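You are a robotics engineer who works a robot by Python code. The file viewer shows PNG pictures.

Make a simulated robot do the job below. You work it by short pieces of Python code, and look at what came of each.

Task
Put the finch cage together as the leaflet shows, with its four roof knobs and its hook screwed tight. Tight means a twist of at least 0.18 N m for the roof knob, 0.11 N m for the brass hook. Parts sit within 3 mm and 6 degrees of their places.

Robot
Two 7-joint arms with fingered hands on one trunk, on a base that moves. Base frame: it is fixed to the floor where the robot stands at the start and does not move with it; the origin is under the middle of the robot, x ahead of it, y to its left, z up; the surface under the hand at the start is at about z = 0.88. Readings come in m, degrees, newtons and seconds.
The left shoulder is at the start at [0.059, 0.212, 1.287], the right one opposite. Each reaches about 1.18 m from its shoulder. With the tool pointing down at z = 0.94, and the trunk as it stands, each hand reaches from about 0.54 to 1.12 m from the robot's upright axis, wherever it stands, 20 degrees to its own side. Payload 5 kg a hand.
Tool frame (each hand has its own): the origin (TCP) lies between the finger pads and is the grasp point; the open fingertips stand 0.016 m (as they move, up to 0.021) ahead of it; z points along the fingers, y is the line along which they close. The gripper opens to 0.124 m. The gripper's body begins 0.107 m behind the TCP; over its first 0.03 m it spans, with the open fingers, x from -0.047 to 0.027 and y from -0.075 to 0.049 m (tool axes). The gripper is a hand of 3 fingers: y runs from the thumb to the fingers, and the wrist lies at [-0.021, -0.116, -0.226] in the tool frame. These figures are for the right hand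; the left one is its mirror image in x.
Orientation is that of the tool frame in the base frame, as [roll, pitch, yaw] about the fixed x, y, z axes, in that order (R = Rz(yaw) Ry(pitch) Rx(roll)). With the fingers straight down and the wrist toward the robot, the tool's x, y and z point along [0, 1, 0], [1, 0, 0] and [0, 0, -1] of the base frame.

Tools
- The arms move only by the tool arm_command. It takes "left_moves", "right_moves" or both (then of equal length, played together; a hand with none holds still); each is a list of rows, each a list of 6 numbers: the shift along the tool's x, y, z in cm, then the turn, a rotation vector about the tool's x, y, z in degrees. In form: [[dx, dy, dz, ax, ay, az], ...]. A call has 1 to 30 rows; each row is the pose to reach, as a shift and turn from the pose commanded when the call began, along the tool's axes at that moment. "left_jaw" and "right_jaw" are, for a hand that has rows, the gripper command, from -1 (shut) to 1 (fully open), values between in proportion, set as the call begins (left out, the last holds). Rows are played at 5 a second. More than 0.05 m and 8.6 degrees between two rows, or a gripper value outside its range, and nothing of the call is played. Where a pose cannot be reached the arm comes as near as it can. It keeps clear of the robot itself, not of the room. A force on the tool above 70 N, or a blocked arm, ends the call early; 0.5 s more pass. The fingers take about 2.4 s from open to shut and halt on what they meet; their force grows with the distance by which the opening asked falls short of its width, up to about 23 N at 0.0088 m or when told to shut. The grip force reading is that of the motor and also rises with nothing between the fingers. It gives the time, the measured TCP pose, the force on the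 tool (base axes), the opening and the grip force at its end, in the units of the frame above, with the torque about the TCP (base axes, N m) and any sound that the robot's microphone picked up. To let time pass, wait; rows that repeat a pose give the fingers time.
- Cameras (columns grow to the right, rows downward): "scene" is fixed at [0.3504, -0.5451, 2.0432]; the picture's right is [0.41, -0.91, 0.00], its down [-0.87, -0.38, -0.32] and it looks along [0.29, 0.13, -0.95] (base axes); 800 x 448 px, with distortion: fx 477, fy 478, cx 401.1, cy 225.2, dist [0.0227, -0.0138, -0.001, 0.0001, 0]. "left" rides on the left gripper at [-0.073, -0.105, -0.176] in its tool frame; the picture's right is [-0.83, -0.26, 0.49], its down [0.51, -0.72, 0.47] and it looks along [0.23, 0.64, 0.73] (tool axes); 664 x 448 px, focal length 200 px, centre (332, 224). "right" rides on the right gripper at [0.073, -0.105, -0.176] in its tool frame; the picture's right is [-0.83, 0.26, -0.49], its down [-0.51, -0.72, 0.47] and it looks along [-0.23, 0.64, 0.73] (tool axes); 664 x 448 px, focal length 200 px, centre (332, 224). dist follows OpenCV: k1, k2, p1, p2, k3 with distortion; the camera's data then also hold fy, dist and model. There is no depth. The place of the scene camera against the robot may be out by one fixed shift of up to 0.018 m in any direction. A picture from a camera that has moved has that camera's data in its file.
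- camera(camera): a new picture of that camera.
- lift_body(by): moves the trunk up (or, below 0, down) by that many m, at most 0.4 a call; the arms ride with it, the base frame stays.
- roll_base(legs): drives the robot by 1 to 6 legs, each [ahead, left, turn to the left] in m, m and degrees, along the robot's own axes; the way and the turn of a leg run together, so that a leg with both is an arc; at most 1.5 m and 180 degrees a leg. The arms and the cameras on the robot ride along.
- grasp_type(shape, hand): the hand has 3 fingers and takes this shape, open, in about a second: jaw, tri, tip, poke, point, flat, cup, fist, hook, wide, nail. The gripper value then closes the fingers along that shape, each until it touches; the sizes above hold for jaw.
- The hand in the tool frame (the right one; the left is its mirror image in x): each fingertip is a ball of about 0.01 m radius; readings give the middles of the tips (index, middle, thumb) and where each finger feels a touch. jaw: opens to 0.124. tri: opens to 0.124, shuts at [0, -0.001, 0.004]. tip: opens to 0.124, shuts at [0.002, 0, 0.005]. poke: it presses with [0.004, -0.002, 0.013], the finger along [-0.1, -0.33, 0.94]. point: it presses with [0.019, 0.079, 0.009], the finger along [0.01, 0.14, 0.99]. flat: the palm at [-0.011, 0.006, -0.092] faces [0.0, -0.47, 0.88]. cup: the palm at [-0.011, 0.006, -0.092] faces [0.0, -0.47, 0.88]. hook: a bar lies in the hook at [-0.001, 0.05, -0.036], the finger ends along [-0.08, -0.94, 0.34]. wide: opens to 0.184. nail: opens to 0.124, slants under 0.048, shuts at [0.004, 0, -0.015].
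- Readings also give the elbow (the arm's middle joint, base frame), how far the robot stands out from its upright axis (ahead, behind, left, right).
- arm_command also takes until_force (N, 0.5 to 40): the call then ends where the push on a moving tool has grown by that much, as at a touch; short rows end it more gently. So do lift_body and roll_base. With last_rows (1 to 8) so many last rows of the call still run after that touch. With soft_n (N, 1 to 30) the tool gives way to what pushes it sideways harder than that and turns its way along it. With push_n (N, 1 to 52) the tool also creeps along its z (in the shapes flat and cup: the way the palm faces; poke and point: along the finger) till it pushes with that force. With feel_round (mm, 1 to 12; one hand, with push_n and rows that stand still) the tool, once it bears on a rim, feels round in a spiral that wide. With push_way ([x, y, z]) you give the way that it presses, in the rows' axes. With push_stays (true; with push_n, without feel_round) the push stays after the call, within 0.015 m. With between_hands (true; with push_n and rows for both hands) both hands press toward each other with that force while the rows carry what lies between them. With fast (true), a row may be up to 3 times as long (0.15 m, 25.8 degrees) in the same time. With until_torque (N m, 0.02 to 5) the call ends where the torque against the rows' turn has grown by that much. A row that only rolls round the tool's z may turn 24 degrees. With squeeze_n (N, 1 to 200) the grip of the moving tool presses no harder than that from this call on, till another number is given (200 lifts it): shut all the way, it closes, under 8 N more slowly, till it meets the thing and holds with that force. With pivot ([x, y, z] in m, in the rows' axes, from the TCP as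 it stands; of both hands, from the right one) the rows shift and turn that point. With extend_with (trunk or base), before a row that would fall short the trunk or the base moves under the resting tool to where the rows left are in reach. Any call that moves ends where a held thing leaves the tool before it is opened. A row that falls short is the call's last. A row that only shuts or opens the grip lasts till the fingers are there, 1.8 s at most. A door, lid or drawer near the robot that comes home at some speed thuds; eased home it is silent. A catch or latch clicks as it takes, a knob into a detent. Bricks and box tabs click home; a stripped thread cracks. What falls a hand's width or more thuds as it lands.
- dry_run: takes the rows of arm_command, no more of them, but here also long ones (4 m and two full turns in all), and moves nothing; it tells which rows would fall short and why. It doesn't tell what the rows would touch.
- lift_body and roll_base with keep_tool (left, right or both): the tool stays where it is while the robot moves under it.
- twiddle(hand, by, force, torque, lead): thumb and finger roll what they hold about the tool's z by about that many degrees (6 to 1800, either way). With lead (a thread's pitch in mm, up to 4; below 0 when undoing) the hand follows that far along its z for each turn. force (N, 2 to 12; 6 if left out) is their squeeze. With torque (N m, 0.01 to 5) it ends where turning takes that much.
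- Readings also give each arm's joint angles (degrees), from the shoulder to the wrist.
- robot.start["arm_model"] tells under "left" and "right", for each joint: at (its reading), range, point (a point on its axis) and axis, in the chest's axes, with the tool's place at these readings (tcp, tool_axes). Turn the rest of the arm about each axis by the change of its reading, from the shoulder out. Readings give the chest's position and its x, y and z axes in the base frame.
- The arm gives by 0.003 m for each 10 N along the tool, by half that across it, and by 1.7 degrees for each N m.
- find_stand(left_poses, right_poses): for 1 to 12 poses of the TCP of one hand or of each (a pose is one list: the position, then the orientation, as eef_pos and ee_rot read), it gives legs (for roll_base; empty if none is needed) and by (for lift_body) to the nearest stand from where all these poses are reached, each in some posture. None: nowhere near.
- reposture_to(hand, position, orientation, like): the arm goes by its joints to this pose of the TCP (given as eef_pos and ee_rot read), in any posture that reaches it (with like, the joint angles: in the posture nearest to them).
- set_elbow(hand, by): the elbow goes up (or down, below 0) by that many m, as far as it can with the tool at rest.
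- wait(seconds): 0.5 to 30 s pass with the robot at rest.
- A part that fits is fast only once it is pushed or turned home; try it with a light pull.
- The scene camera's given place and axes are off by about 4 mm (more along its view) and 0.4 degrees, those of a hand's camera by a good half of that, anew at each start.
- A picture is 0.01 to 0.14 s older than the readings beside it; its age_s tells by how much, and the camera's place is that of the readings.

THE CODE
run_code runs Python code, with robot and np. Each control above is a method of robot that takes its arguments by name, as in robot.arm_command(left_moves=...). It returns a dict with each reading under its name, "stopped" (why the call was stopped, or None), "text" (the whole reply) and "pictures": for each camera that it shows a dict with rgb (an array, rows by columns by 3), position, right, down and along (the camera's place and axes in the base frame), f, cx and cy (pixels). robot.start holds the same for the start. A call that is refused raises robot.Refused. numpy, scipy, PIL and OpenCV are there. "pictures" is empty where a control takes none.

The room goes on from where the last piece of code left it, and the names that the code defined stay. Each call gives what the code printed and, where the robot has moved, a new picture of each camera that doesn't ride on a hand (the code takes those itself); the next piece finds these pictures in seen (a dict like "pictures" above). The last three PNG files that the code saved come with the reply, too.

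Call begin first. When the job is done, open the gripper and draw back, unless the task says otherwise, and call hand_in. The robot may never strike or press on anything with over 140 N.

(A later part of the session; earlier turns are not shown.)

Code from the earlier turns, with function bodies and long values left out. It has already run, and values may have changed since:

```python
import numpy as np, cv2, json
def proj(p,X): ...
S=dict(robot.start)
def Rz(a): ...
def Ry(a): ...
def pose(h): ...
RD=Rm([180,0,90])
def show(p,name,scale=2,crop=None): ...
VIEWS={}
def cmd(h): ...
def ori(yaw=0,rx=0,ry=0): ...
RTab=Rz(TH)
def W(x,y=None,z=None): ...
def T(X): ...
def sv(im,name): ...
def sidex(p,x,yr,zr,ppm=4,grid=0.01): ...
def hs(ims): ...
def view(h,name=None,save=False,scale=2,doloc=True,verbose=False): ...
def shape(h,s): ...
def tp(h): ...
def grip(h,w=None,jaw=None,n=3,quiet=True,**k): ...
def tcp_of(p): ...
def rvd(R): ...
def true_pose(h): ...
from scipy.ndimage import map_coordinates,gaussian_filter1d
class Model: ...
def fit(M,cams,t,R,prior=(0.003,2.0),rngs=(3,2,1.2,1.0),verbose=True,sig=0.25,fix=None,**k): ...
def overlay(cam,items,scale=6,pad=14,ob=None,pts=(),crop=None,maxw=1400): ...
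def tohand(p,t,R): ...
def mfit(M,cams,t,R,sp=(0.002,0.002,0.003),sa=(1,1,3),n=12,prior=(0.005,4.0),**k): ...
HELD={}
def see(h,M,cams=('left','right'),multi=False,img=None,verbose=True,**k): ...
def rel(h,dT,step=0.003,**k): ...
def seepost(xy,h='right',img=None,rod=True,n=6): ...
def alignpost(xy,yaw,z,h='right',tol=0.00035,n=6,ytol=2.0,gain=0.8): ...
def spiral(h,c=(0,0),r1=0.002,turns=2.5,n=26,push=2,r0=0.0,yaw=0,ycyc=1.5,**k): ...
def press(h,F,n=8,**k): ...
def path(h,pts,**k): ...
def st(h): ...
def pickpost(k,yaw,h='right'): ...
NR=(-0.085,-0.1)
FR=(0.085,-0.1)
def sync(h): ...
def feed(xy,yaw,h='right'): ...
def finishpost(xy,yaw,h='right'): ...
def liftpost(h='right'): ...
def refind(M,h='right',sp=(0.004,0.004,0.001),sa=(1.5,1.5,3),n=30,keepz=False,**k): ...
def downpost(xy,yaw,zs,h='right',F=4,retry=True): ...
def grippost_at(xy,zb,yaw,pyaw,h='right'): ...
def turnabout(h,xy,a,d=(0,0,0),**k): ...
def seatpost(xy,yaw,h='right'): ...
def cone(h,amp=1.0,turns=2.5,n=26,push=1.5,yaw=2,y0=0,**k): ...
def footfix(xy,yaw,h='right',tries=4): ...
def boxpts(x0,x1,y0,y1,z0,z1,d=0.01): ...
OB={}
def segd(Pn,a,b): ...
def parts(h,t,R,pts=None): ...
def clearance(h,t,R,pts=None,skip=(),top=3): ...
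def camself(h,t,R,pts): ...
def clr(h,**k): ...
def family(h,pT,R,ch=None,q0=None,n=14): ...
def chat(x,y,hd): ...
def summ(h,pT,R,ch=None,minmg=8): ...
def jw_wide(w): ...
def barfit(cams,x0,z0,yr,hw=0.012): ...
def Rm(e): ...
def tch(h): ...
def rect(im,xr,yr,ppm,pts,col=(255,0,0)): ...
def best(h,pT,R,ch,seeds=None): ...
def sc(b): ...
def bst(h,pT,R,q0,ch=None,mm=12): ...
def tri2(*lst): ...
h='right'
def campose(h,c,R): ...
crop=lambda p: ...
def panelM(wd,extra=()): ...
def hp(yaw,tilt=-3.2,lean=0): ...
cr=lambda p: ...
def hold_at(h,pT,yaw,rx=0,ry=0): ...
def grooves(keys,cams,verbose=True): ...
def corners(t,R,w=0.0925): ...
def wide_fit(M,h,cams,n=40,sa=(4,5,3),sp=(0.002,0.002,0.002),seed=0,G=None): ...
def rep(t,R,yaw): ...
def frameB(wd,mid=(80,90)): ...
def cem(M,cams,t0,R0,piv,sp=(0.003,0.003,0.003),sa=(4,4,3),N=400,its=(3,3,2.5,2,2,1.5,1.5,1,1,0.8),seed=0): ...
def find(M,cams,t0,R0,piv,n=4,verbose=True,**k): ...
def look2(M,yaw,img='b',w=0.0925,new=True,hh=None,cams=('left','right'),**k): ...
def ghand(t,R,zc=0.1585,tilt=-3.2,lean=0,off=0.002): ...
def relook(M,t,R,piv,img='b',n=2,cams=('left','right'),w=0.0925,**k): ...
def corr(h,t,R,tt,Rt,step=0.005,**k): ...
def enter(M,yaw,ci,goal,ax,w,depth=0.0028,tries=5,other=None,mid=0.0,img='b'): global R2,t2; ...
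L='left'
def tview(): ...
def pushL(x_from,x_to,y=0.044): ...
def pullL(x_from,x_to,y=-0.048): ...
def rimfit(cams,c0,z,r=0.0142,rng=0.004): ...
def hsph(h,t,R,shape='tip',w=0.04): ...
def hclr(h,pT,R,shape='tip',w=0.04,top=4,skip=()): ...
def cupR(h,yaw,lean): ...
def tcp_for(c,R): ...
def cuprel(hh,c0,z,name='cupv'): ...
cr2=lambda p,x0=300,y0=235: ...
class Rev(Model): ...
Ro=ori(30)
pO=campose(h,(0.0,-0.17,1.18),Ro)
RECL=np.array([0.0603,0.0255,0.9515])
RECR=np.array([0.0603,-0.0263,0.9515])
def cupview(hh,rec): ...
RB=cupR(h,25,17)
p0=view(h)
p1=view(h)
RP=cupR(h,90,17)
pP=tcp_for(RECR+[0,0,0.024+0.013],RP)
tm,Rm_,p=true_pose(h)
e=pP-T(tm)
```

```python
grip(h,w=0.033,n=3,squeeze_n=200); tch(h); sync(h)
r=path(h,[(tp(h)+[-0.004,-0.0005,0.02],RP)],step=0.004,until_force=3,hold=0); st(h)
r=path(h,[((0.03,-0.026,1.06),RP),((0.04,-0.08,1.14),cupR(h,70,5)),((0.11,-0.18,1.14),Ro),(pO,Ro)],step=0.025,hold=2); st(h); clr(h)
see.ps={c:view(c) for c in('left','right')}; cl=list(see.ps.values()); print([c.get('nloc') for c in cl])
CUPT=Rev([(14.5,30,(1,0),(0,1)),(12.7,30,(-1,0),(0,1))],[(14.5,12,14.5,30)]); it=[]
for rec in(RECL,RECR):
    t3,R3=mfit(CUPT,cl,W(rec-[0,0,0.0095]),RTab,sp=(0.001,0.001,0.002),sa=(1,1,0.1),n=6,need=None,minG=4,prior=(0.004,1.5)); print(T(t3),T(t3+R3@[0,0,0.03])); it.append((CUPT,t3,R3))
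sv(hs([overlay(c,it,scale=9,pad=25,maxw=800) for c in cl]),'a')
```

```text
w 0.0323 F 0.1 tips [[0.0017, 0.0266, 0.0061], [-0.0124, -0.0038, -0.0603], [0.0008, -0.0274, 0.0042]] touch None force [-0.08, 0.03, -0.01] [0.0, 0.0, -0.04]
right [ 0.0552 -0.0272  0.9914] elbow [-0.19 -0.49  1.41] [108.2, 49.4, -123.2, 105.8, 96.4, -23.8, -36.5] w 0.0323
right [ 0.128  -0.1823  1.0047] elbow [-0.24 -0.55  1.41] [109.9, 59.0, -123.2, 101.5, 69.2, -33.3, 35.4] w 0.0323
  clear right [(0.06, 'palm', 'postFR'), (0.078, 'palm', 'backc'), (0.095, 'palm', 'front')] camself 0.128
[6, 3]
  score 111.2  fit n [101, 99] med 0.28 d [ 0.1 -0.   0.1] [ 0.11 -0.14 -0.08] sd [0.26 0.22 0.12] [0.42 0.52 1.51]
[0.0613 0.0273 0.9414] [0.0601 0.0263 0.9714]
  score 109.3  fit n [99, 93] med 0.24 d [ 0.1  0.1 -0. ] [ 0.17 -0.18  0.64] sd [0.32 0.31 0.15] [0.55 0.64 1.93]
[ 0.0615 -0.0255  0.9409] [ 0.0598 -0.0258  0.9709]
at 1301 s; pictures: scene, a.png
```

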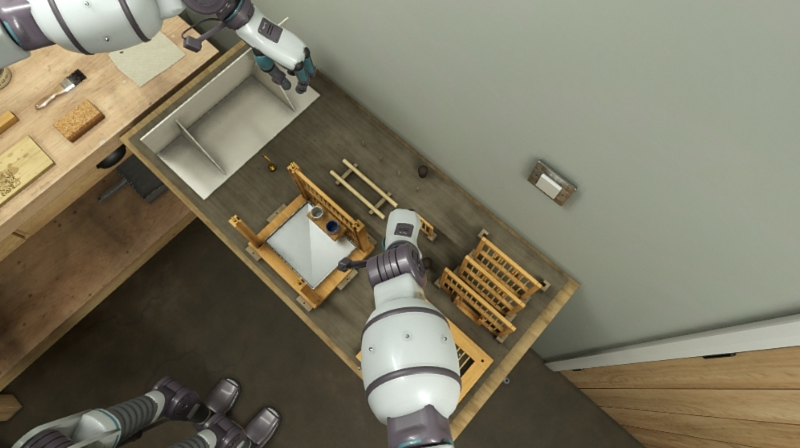

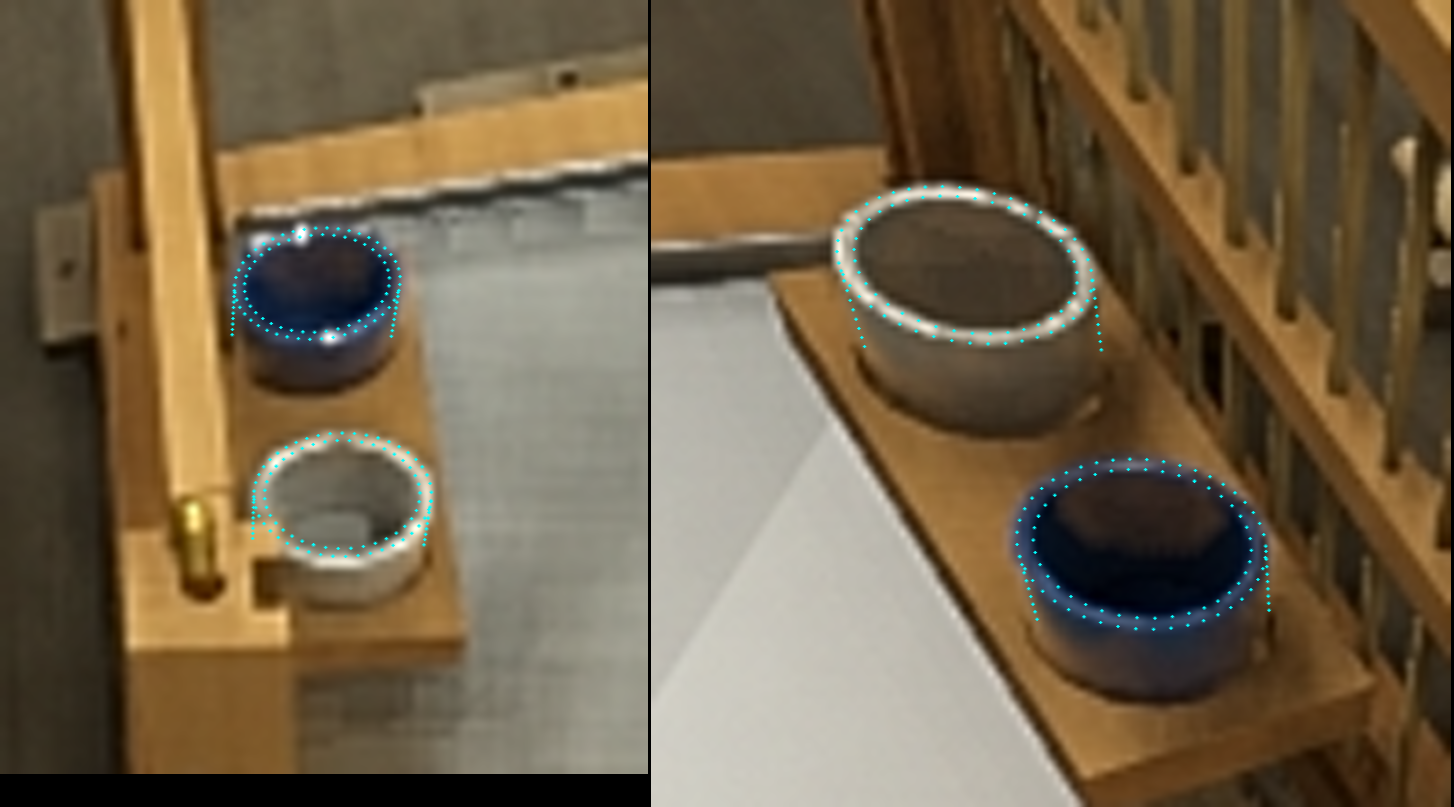

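```python
SIDE=Model(frameB(155),ds=0.004); SIDEtop=Model(frameB(155),ds=0.003,keep=lambda p,d:p[:,2]>0.11)
cams=[VIEWS[k] for k in('k2','k3','c1')]+[see.ps['right']]
RK={}
for n_,x in(('side2',0.248),('side1',0.193)):
    t,R=mfit(SIDEtop,cams,W(x-0.002,-0.3895,0.8933),RTab@Ry(0.7),sp=(0.001,0.001,0.001),sa=(0.3,0.5,0.5),n=6,prior=(0.003,1.0)); RK[n_]=(t,R); print(n_,T(t),rvd(RTab.T@R),T(t+R@[0,0,0.16]))
sv(hs([sidex(VIEWS['c1'],0.2445,(-0.48,-0.30),(0.885,1.07),ppm=4),sidex(VIEWS['k3'],0.2445,(-0.48,-0.30),(0.885,1.07),ppm=4)]),'a')
print('R',summ(h,(0,-0.1,1.24),hp(90)),summ(h,(0,-0.1,1.07),hp(90)))
for st_ in [None,(-0.62,-0.15,0),(-0.58,-0.2,-5),(-0.55,-0.1,0)]:
    ch=chat(*st_) if st_ else None
    print(st_,'pick',summ(L,(0.193,-0.39,1.055),hp(0),ch),'| hi',summ(L,(0.193,-0.39,1.25),hp(0),ch),'| place',summ(L,(0,0.1,1.24),hp(-90),ch),summ(L,(0,0.1,1.07),hp(-90),ch))
```

```text
score 395.0  fit n [223, 237, 225, 45] med 0.19 d [0.1 0.  0. ] [ 0.02 -0.05  0.01] sd [0.49 0.24 0.13] [0.1  0.19 0.05]
side2 [ 0.2486 -0.3891  0.8925] [ 0.0745 -0.1432  0.106 ] [ 0.2482 -0.3893  1.0525]
  score 355.4  fit n [215, 207, 164, 147] med 0.19 d [0. 0. 0.] [-0.   -0.02  0.  ] sd [0.35 0.2  0.07] [0.08 0.13 0.04]
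side1 [ 0.1934 -0.389   0.8922] [ 0.0367 -0.0991  0.1286] [ 0.1931 -0.3891  1.0522]
R elbow z 1.15..1.52 best (1.31, 37, 4, (0.229, 'palm', 'postFR'), 0.026) elbow z 1.12..1.48 best (1.18, 37, 4, (0.08, 'palm', 'postFR'), 0.019)
None pick [(np.float64(-0.183),)] | hi [(np.float64(-0.189),)] | place elbow z 1.2..1.58 best (1.37, 43, 6, (0.182, 'fore', 'leaflet'), 0.022) elbow z 1.22..1.48 best (1.33, 48, 5, (0.067, 'fore', 'leaflet'), 0.036)
(-0.62, -0.15, 0) pick elbow z 1.12..1.5 best (1.3, 22, 2, (0.07, 'palm', 'side1'), 0.155) | hi elbow z 1.25..1.62 best (1.39, 22, 2, (np.float64(0.13), 'palm', 'wall'), 0.148) | place elbow z 1.36..1.53 best (1.36, 37, 6, (0.181, 'fore', 'leaflet'), 0.002) elbow z 1.24..1.45 best (1.28, 46, 6, (0.051, 'fore', 'leaflet'), 0.009)
(-0.58, -0.2, -5) pick elbow z 1.05..1.52 best (1.33, 36, 2, (0.07, 'palm', 'side1'), 0.159) | hi elbow z 1.2..1.65 best (1.49, 36, 2, (np.float64(0.13), 'palm', 'wall'), 0.157) | place elbow z 1.41..1.47 best (1.41, 34, 5, (0.205, 'fore', 'leaflet'), 0.003) elbow z 1.27..1.44 best (1.27, 39, 4, (0.045, 'fore', 'leaflet'), 0.002)
(-0.55, -0.1, 0) pick elbow z 1.14..1.48 best (1.31, 20, 2, (0.07, 'palm', 'side1'), 0.158) | hi elbow z 1.25..1.62 best (1.41, 19, 2, (np.float64(0.13), 'palm', 'wall'), 0.152) | place elbow z 1.14..1.56 best (1.31, 33, 4, (0.15, 'fore', 'leaflet'), 0.015) elbow z 1.23..1.49 best (1.28, 33, 4, (0.046, 'fore', 'leaflet'), 0.024)
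at 1301 s; pictures: a.png
```

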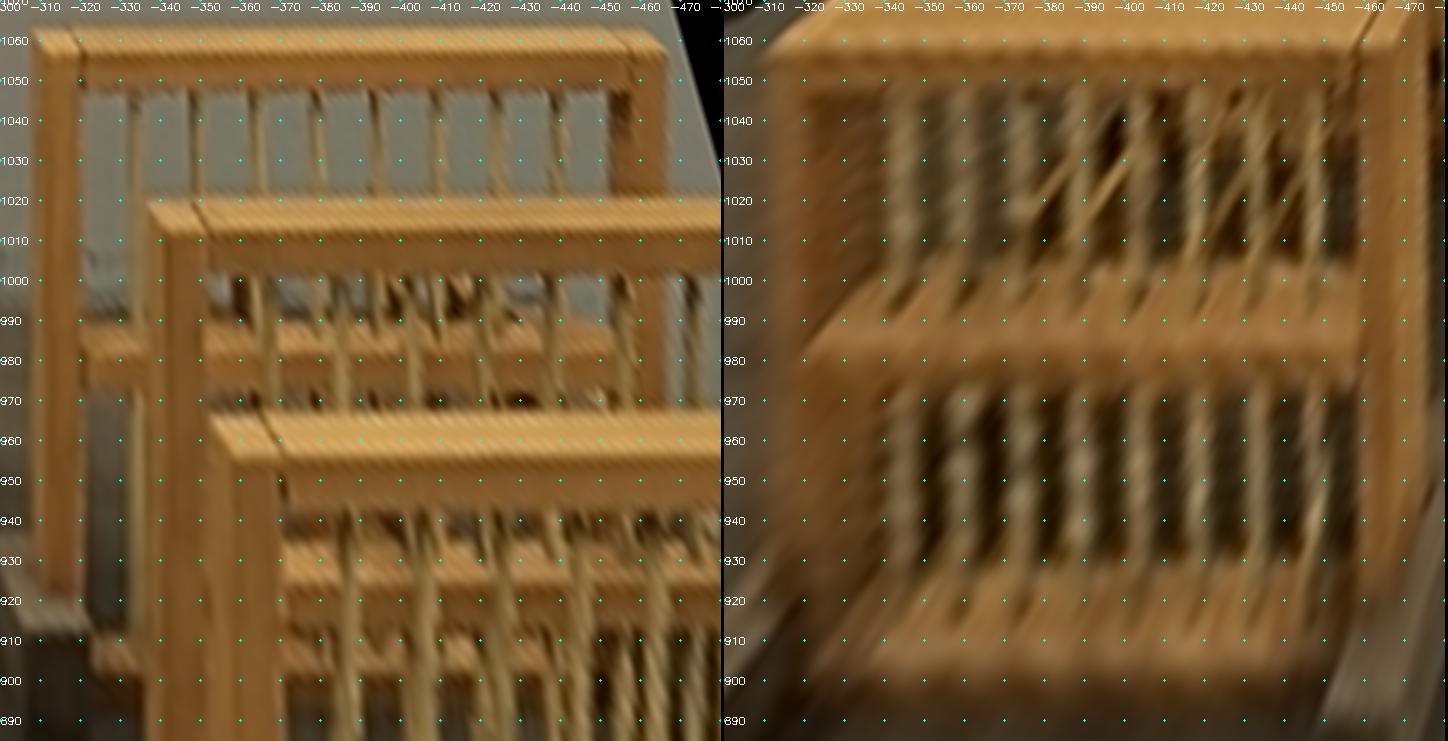

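```python
def toptool(hh,M,t,R,H=0.165,extra=(),prior=(0.0015,0.4),multi=False):
    p=view(hh); cl=[p]+list(extra)
    t,R=(mfit(M,cl,t,R,sp=(0.001,0.001,0.003),sa=(0.5,0.5,0.5),n=8,prior=prior,verbose=False) if multi else fit(M,cl,t,R,prior=prior,verbose=False)); G=tohand(p,t,R); HELD[hh]=G
    tt_=G[0]+G[1]@[0,0,H]; print('  top in tool',np.round(tt_*1000,1),np.round(rvd(RD@G[1]),2),p.get('nloc'),[len(o[0]) for o in fit.ob]); toptool.p=p; return tt_,t,R
def approach_panel(hh,M,t,R,H=0.165,ztop=-0.003):
    sx=1 if hh=='right' else -1
    Rg=hp(0,-3.5); pT=T(t+R@[0,0,H])+[0,0.002*sx,ztop]
    r=path(hh,[(pT+[0,0,0.05],Rg),(pT+[0,0,0.024],Rg)],step=0.02); st(hh)
    d,t1,R1=toptool(hh,M,t,R,H); e=T(W(0,0,0)+pose(hh)[1]@(d-[-0.002*sx,-0.0005,ztop]))
    # trust the camera across, the readings for height
    dz=pT[2]-tp(hh)[2]; dx=pT[0]-tp(hh)[0]; dy=pT[1]-tp(hh)[1]; print('  cam',e,'read',dx,dy,dz)
    r=rel(hh,((e[0]+dx)/2,(e[1]+dy)/2,dz),step=0.003,until_force=2.5,hold=3,quiet=True); st(hh)
    return toptool(hh,M,t,R,H)
r=path(h,[((0.11,-0.2,1.13),ori(20))],step=0.03,hold=0)
shape(h,'jaw'); sync(h); grip(h,w=0.018,n=1)
r=path(h,[((0.22,-0.36,1.13),hp(0,-3.5))],step=0.03,hold=0)
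d,t2,R2=approach_panel(h,SIDEtop,*RK['side2'])
sv(overlay(toptool.p,[(SIDEtop,t2,R2)],ob=fit.ob[0],maxw=900),'a')
```

```text
right [ 0.2465 -0.3888  1.0802] elbow [-0.28 -0.57  1.42] [113.6, 63.6, -121.6, 84.1, 71.4, -39.5, 43.0] w 0.0171
  top in tool [-0.7 -9.5  4.3] [0.42 0.   0.05] None [103]
  cam [-0.0086  0.0013 -0.0078] read 0.001770114356572039 0.00145145387243234 -0.025739609655772933
right [ 0.2445 -0.3869  1.0538] elbow [-0.27 -0.57  1.41] [111.0, 63.4, -121.4, 83.9, 69.1, -37.7, 45.1] w 0.0171
  top in tool [ -1.7  -5.  -18.5] [ 0.15 -0.65 -0.02] None [113]
at 1313 s; pictures: scene, a.png
```

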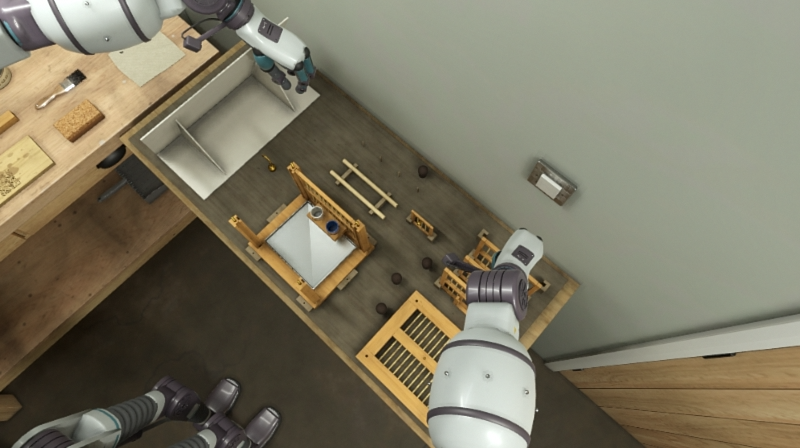

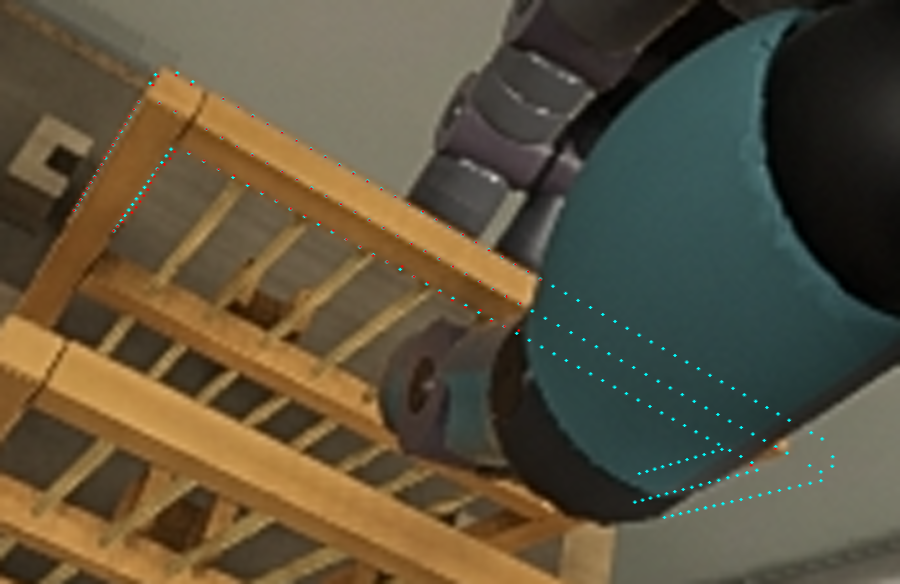

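```python
pl=view(L); d,t2,R2=toptool(h,SIDEtop,*RK['side2'],extra=[pl]); tch(h)
print('by readings',pose(h)[1].T@(RK['side2'][0]+RK['side2'][1]@[0,0,0.165]-pose(h)[0]))
sv(hs([overlay(c,[(SIDEtop,t2,R2)],ob=o,maxw=900,scale=10) for c,o in zip([toptool.p,pl],fit.ob)]),'a')
```

```text
top in tool [-1.4  3.  -6.2] [-0.12  1.7   0.01] None [114, 214]
  w 0.0171 F 0.1 tips [[0.0092, 0.018, 0.0039], [-0.0152, 0.018, 0.0049], [0.0005, -0.0202, 0.0042]] touch None force [-0.38, -0.06, -0.04] [-0.02, -0.01, 0.02]
by readings [-0.0024  0.004  -0.0034]
at 1313 s; pictures: a.png
```

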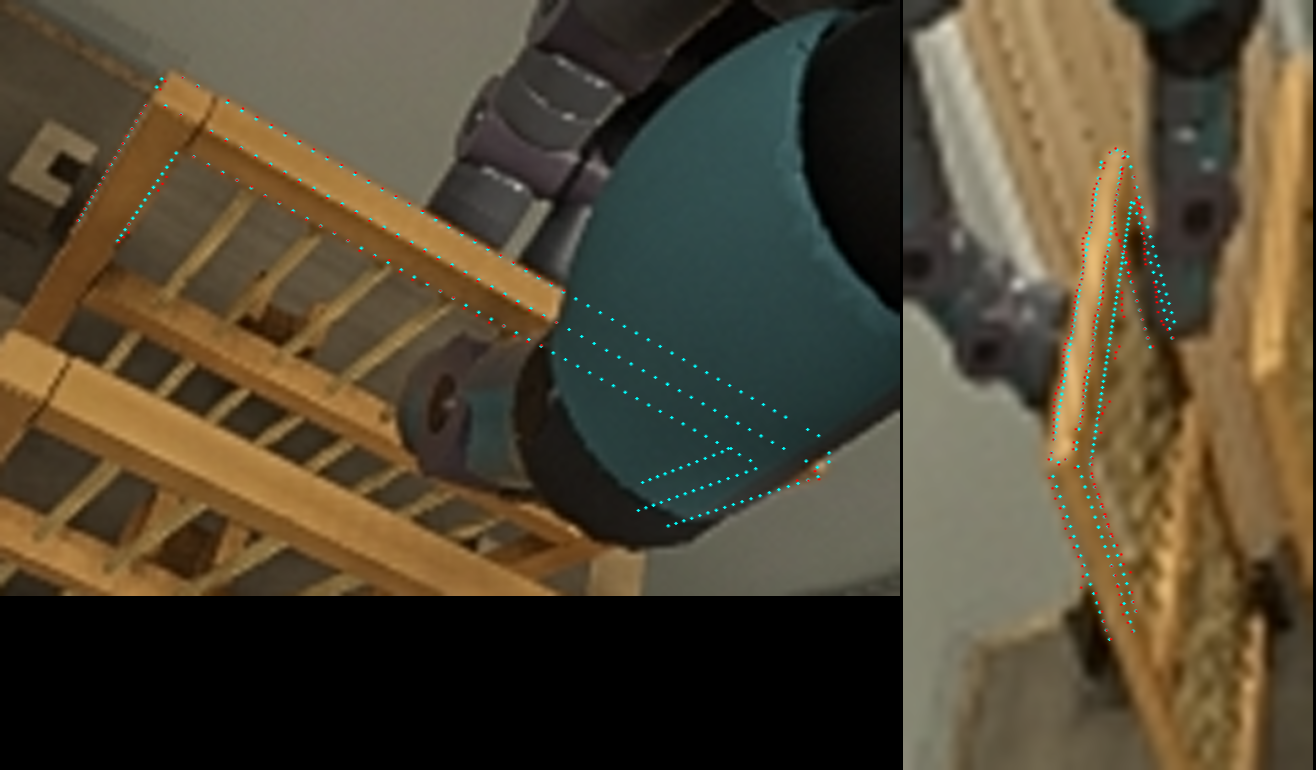

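```python
def railz(hh,show_=False):
    """height of the rail's top in the tool frame, the rail being centred in the shut fingers"""
    p=view(hh,doloc=False); th,Rh=tcp_of(p); sx=1 if hh=='right' else -1
    xs=np.linspace(0.03,0.06,12)*sx; zs=np.arange(-0.022,0.014,0.0002)
    X=np.array([[x,0.003,z] for z in zs for x in xs])@Rh.T+th; uv=proj(p,X)-0.5; im=p['rgb'].astype(np.float32)
    pr=np.stack([map_coordinates(im[...,c],[uv[:,1],uv[:,0]],order=1) for c in range(3)],-1).reshape(len(zs),len(xs),3); pr=np.median(pr,1)
    wd=pr[:,0]-pr[:,2]; g=gaussian_filter1d(wd,2,order=1); i=g.argmax(); return round(float(zs[i]),4)
r=rel(h,(0.0038,0,0.001),step=0.002,hold=3,quiet=True); st(h)
r=grip(h,jaw=-1,n=5,squeeze_n=13); tch(h); print(railz(h))
for dz in(0.006,0.008,0.008,0.010):
    r=rel(h,(0,0,dz),step=0.002,until_force=3,hold=3,quiet=True); z=railz(h); print(tp(h),z,S.get('right_mean force'))
    if r['stopped'] or z>0.0005: break
p=view(h,'r',save=True)
```

```text
right [ 0.2481 -0.3874  1.0553] elbow [-0.27 -0.57  1.41] [112.1, 62.9, -122.9, 83.3, 70.0, -37.1, 44.9] w 0.0171
  w 0.0022 F 12.6 tips [[0.0087, 0.0111, 0.005], [-0.0156, 0.0103, 0.0054], [-0.0006, -0.0115, 0.0029]] touch [[0.0087, 0.0042, 0.0052], [-0.0155, 0.0039, 0.0047], [0.0005, -0.0041, 0.0033]] force [-0.18, -0.09, 0.27] [-0.04, 0.03, 0.03]
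-0.0054
[ 0.2485 -0.387   1.0614] -0.0054 [0.3, -0.26, -0.81]
[ 0.2482 -0.3864  1.0703] -0.0058 [-0.04, -0.18, -0.09]
[ 0.2484 -0.3873  1.0772] -0.0054 [0.13, -0.69, -0.27]
[ 0.2488 -0.387   1.0868] -0.0064 [-0.06, -0.02, -0.26]
at 1322 s; pictures: scene, r.png
```

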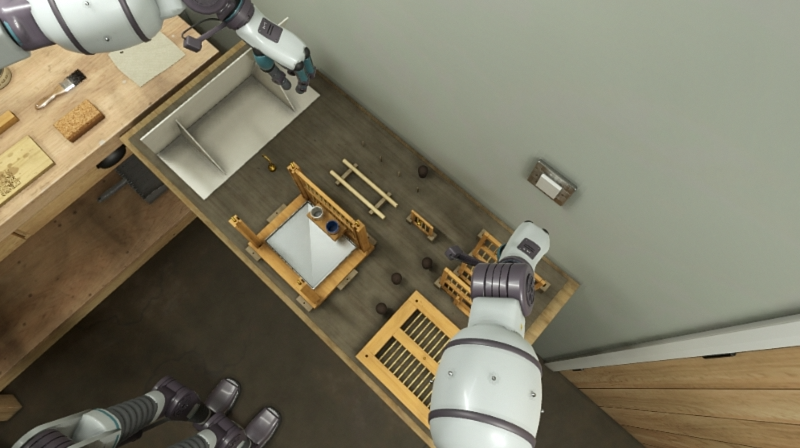

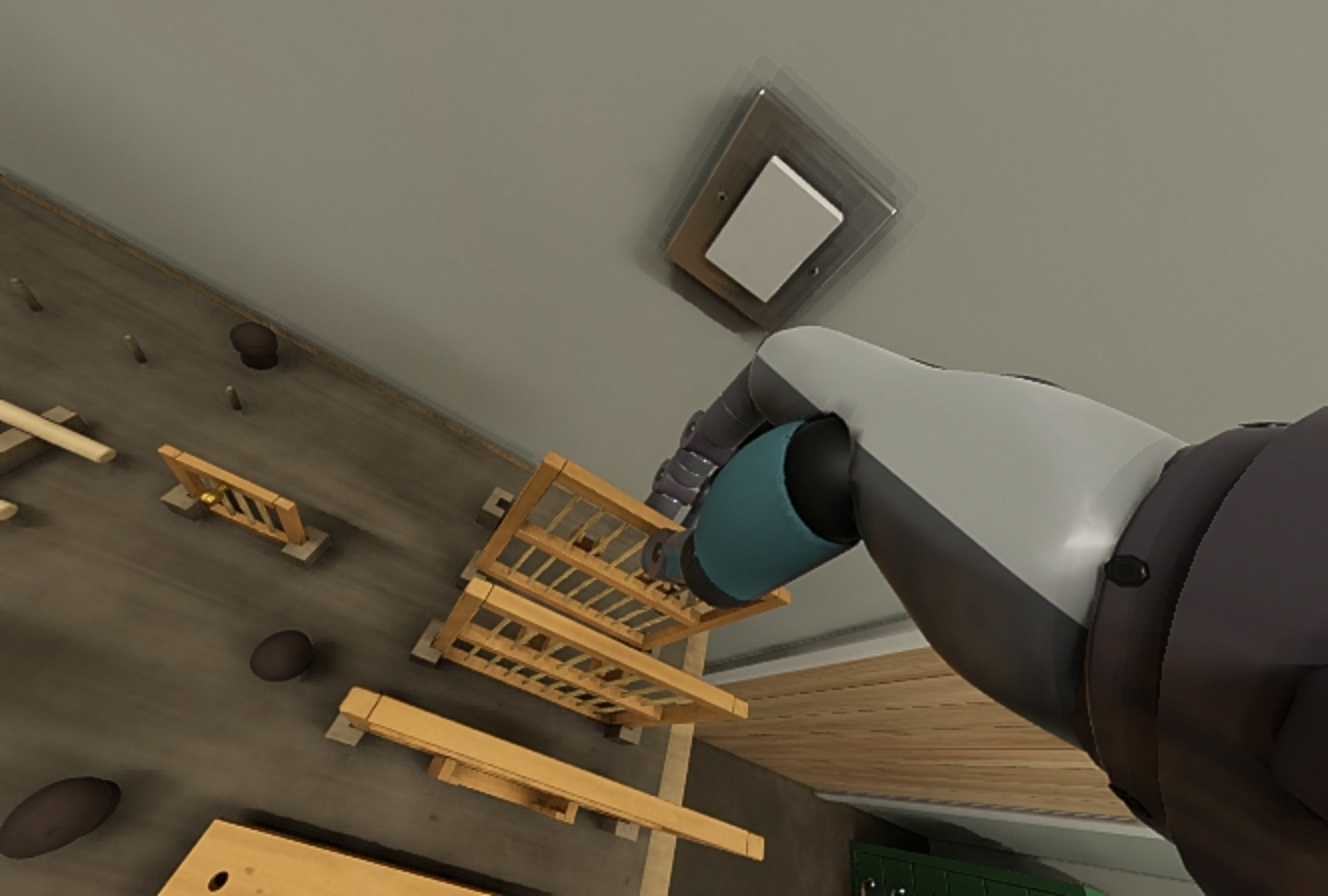

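```python
OB.pop('side2',None)
Ro_=ori(20); pT=campose(L,(-0.215,-0.1,1.23),Ro_); print(pT,summ(L,pT,Ro_),hclr(L,pT,Ro_,'tip',0.01))
sync(L); r=path(L,[((0.0,0.2,1.17),ori(-40)),((-0.14,0.08,1.16),ori(0)),(pT+[0,0,0.09],Ro_),(pT,Ro_)],step=0.035,hold=1); st(L); clr(L)
print(railz(h))
HELD[h]=(np.array([-0.002,-0.0098,0.160]),RD.T@Ry(3.5))
r=path(h,[((0.252,-0.387,1.16),hp(0,-3.5)),((0.245,-0.37,1.27),hp(0,-3.5))],step=0.02,hold=0); print(railz(h))
r=path(h,[hold_at(h,(0.12,-0.22,1.108),45),hold_at(h,(0,-0.1,1.106),90,0,1.3)],step=0.02,astep=5,hold=2); st(h); clr(h); tch(h)
t2,R2=look2(SIDE,90,n=2,sa=(2,2,2),w=0.0775); print('top',HELD[h][0]+HELD[h][1]@[0,0,0.165])
g=grooves([NR,FR],list(see.ps.values())); show(see.ps['left'],'l',2)
```

```text
[-0.1413  0.0045  1.054 ] elbow z 1.34..1.65 best (1.43, 15, 4, (0.075, 'palm', 'postNL'), 0.153) [(0.0522, 'middle', 'NL'), (0.0583, 'middle', 'rodNL'), (0.0693, 'index', 'NL'), (0.0767, 'index', 'rodNL')]
left [-0.1402  0.0061  1.0551] elbow [-0.21  0.38  1.48] [113.6, 14.1, -116.7, 128.3, 57.0, -85.2, 130.1] w 0.0104
  clear left [(0.075, 'palm', 'postNL'), (0.106, 'palm', 'postNR'), (0.165, 'cam', 'postNR')] camself 0.154
-0.0058
-0.0074
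right [ 0.0014 -0.1007  1.2678] elbow [-0.27 -0.56  1.46] [118.2, 61.4, -102.5, 104.9, 128.0, -62.4, -42.9] w 0.0024
  clear right [(0.254, 'palm', 'postFR'), (0.259, 'palm', 'postNR'), (0.276, 'palm', 'backc')] camself 0.034
  w 0.0024 F 12.7 tips [[0.0084, 0.0109, 0.0044], [-0.015, 0.0114, 0.0056], [-0.0002, -0.0118, 0.0037]] touch [[0.0087, 0.0042, 0.0049], [-0.0151, 0.0031, 0.0053], [0.0002, -0.004, 0.004]] force [0.01, 0.27, -0.47] [-0.02, 0.0, -0.02]
  scores [281, 281, 282]  fit n [48, 434] med 0.16 d [-0.  0.  0.] [0.01 0.01 0.  ] sd [0.05 0.11 0.14] [0.07 0.04 0.03]
  obj [-0.006  -0.1017  1.1077] rot [-0.16  3.24 -1.  ] inhand [ 0.003  -0.0103  0.1596] [ 1.58  3.26 -0.81]
  corners [array([  71.4, -103.1, 1103.3]), array([ -83.3, -100.4, 1112. ])]
top [-0.0016 -0.001  -0.0051]
  post (-0.085, -0.1) top [  -0.4   -0.7 1073.4] yaw 0.27 [234, 309]
  post (0.085, -0.1) top [  -1.8   -0.9 1075.9] yaw -0.58 [269, 436]
at 1334 s; pictures: scene, b.png, l.png
```

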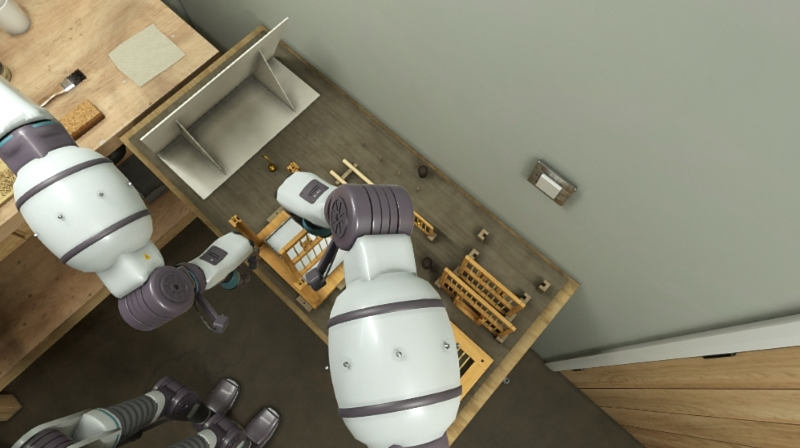

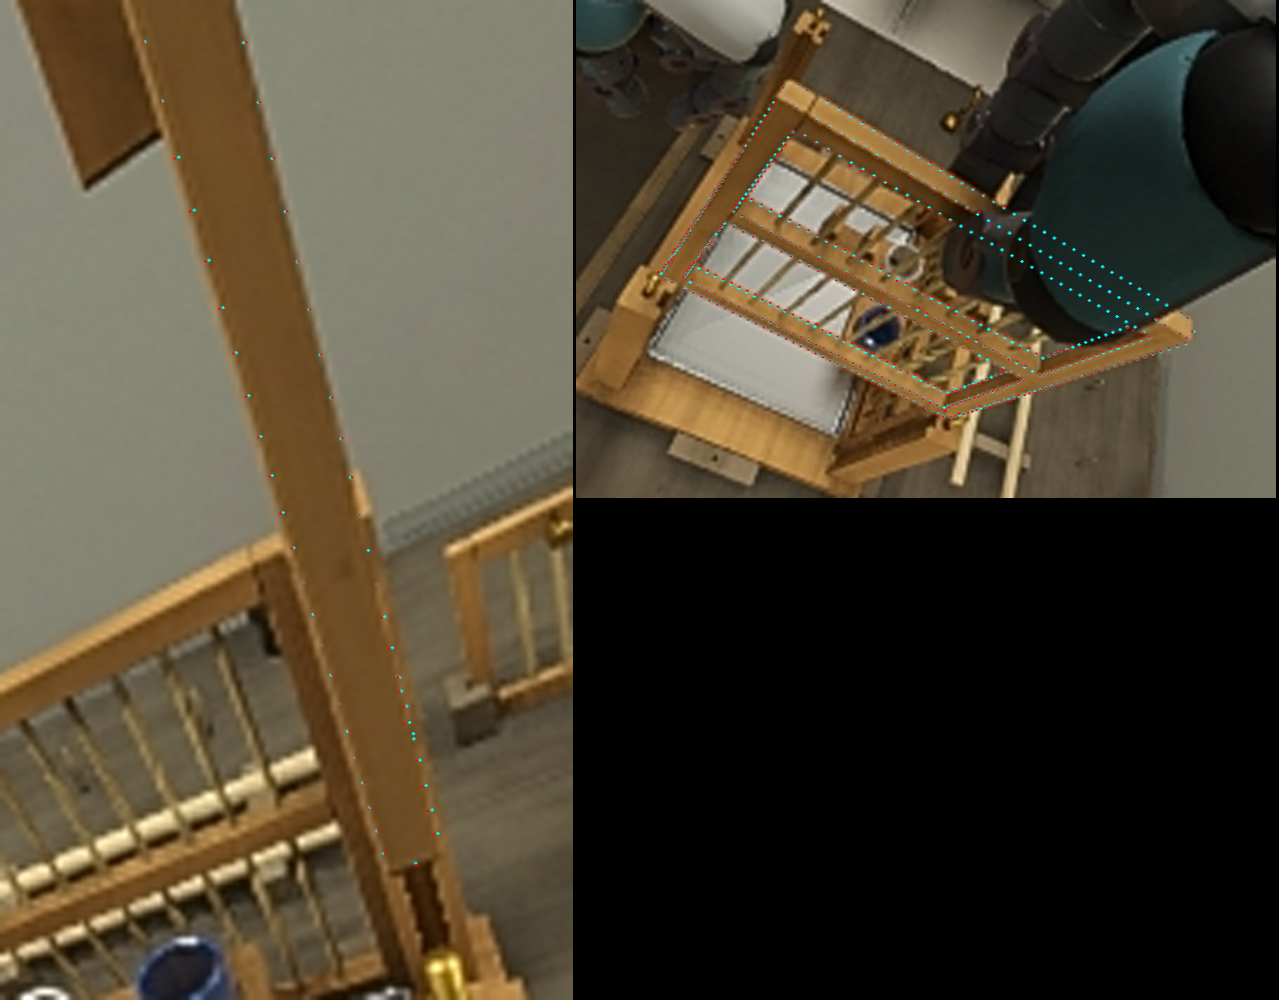

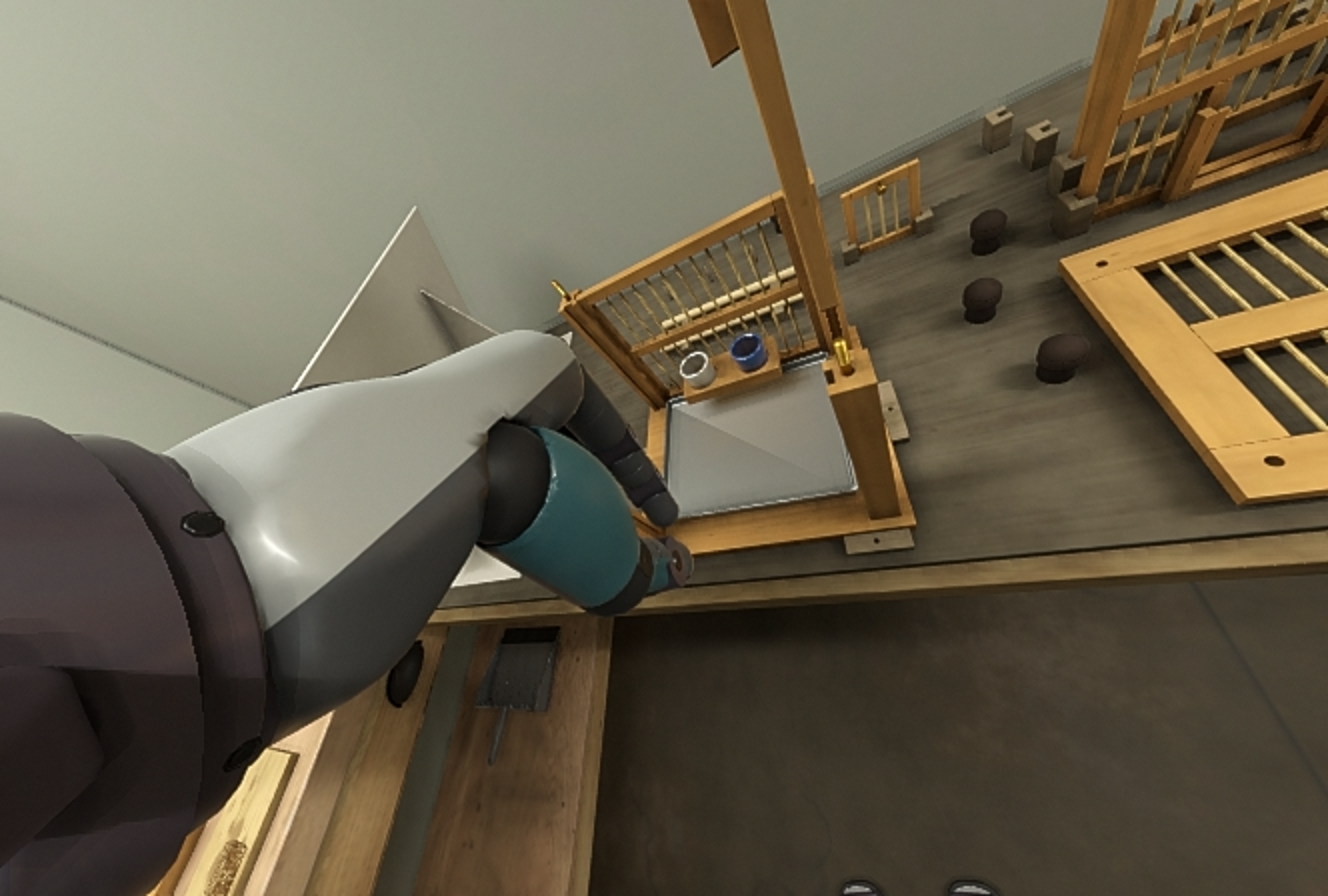

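```python
import inspect
print(tp('right'), tp('left'))
print(T(t2), corners(t2,R2,0.0775))
```

```text
[ 0.0014 -0.1007  1.2678] [-0.1397  0.0061  1.0549]
  corners [array([  71.4, -103.1, 1103.3]), array([ -83.3, -100.4, 1112. ])]
[-0.006  -0.1017  1.1077] [array([ 0.0714, -0.1031,  1.1033]), array([-0.0833, -0.1004,  1.112 ])]
at 1334 s; pictures: none, as the robot has not moved
```

```python
h='right'
Rt=RTab@Ry(1.3)@Rz(90)
tc0,Rc0=cmd(h)
r=corr(h,t2,R2,W(0,-0.1,1.104),Rt,until_force=2.5)
t2,R2=look2(SIDE,90,w=0.0775,n=1,sa=(0.7,)*3,sp=(0.001,)*3)
```

```text
scores [270, 273]  fit n [49, 428] med 0.17 d [-0.  0. -0.] [0.01 0.01 0.01] sd [0.05 0.11 0.12] [0.06 0.03 0.03]
  obj [ 0.0008 -0.0996  1.1033] rot [-0.02  1.06 -0.03] inhand [ 0.0021 -0.01    0.1608] [ 1.38  3.34 -0.89]
  corners [array([  78.3,  -99.7, 1101.9]), array([ -76.6,  -99.6, 1104.7])]
at 1335 s; pictures: scene, b.png
```

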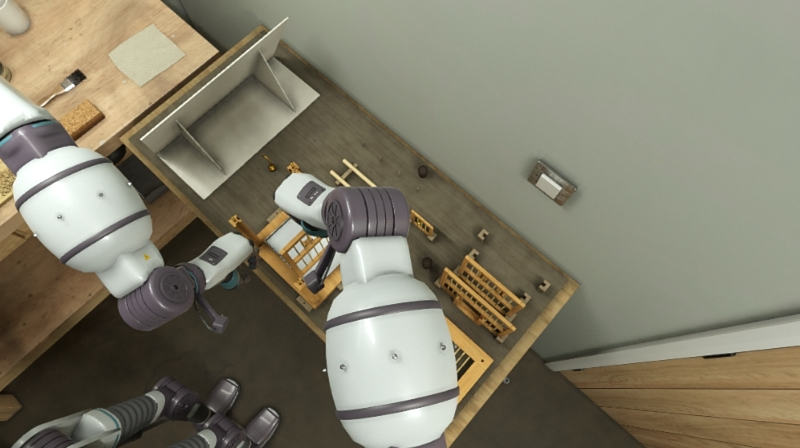

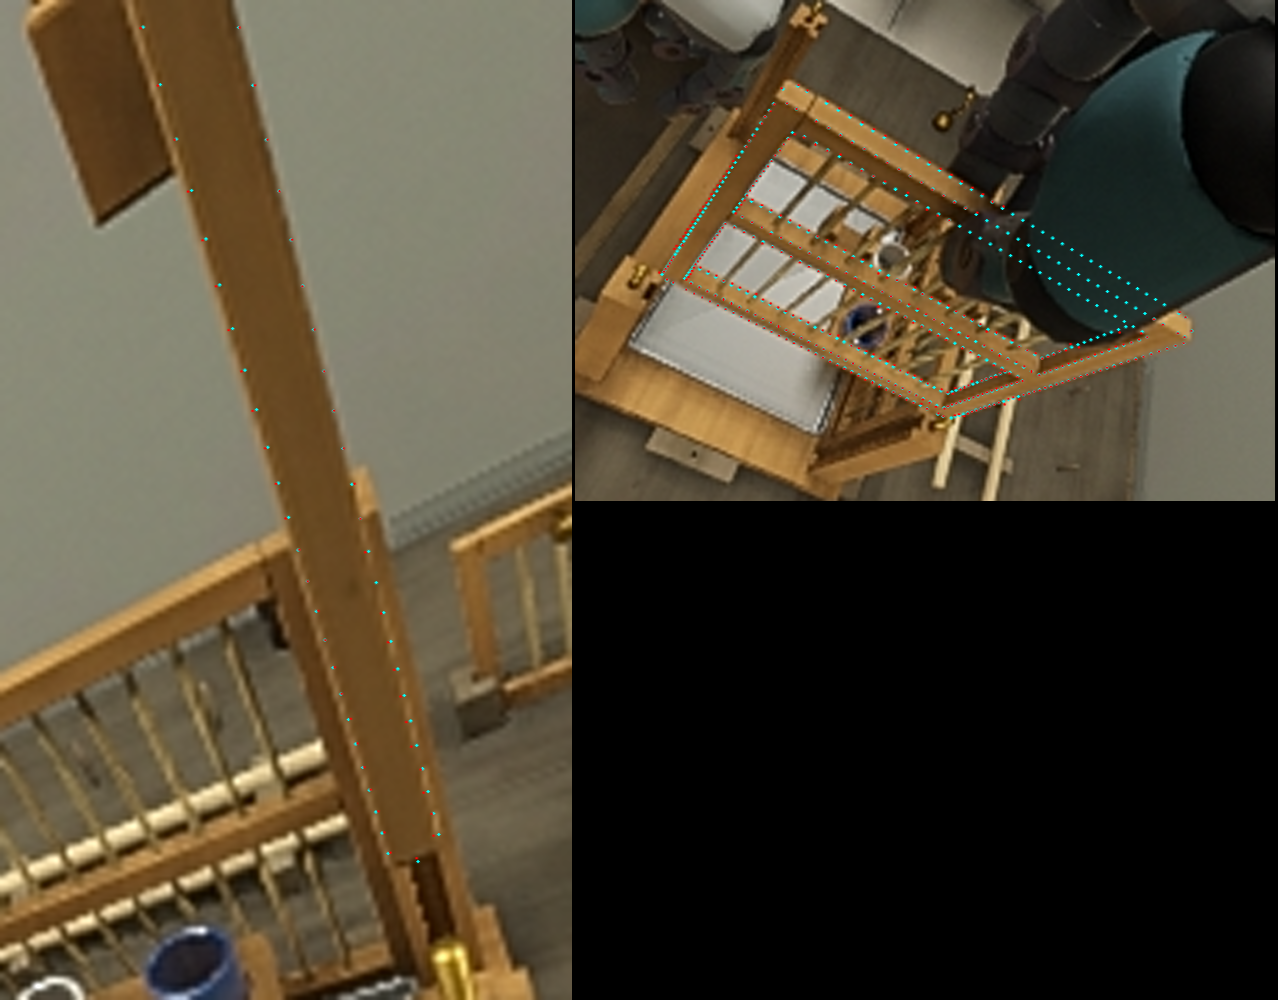

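```python
r=corr(h,t2,R2,W(-0.0003,-0.1,1.0785),Rt,until_force=2.5)
t2,R2=look2(SIDE,90,w=0.0775,n=1,sa=(0.7,)*3,sp=(0.001,)*3)
print(S['right_wrist_force'])
```

```text
scores [277, 277]  fit n [62, 431] med 0.19 d [-0.2  0.1  0.3] [0.04 0.02 0.09] sd [0.06 0.11 0.12] [0.06 0.03 0.03]
  obj [ 0.0005 -0.0991  1.0784] rot [-0.03  1.03 -0.1 ] inhand [ 0.0021 -0.0099  0.1609] [ 1.34  3.32 -0.93]
  corners [array([  78. ,  -99.2, 1077. ]), array([ -77. ,  -99. , 1079.8])]
[0.2, 0.3, -0.4]
at 1337 s; pictures: scene, b.png
```

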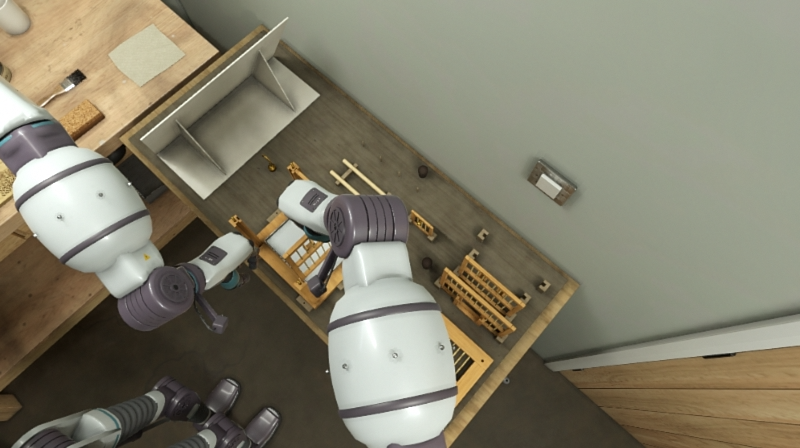

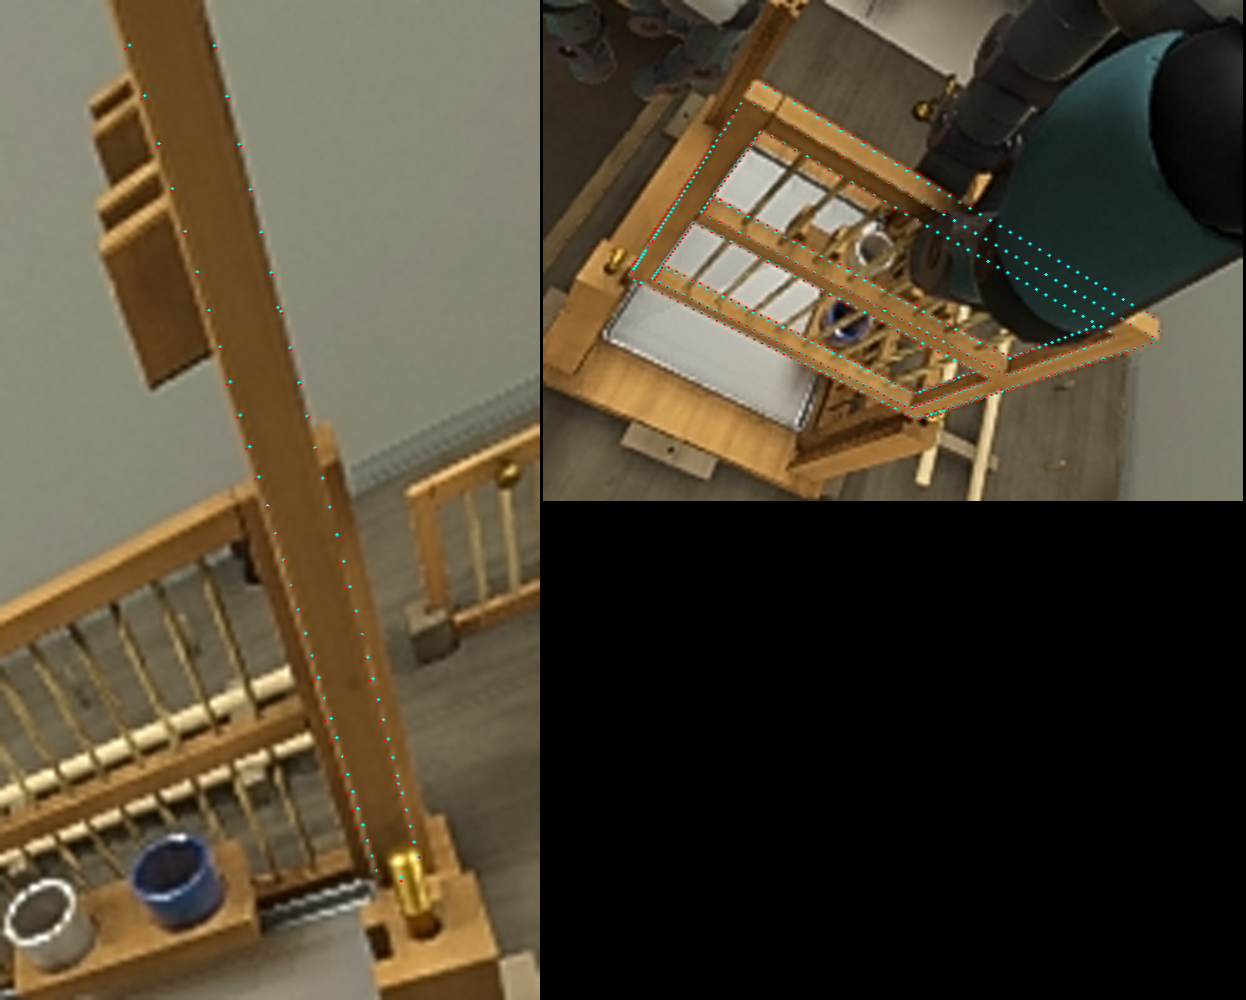

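```python
print(enter(SIDE,90,0,-0.1000,1,0.0775,mid=-0.0003,tries=2))
```

```text
corners [array([  78. ,  -99.2, 1077. ]), array([ -77. ,  -99. , 1079.8])]
  scores [300, 300]  fit n [61, 433] med 0.17 d [-0.  0. -0.] [ 0.  0. -0.] sd [0.05 0.1  0.11] [0.06 0.03 0.03]
  obj [ 0.     -0.1005  1.0717] rot [-0.06  1.11 -0.07] inhand [ 0.0024 -0.0099  0.1609] [ 1.45  3.34 -0.9 ]
  corners [array([  77.5, -100.6, 1070.2]), array([ -77.5, -100.5, 1073.1])]
  F [0.12, -0.3, -0.4] [-0.1, -0.2, -0.9]
  corners [array([  77.5, -100.6, 1070.2]), array([ -77.5, -100.5, 1073.1])]
in
True
at 1339 s; pictures: scene, b.png
```

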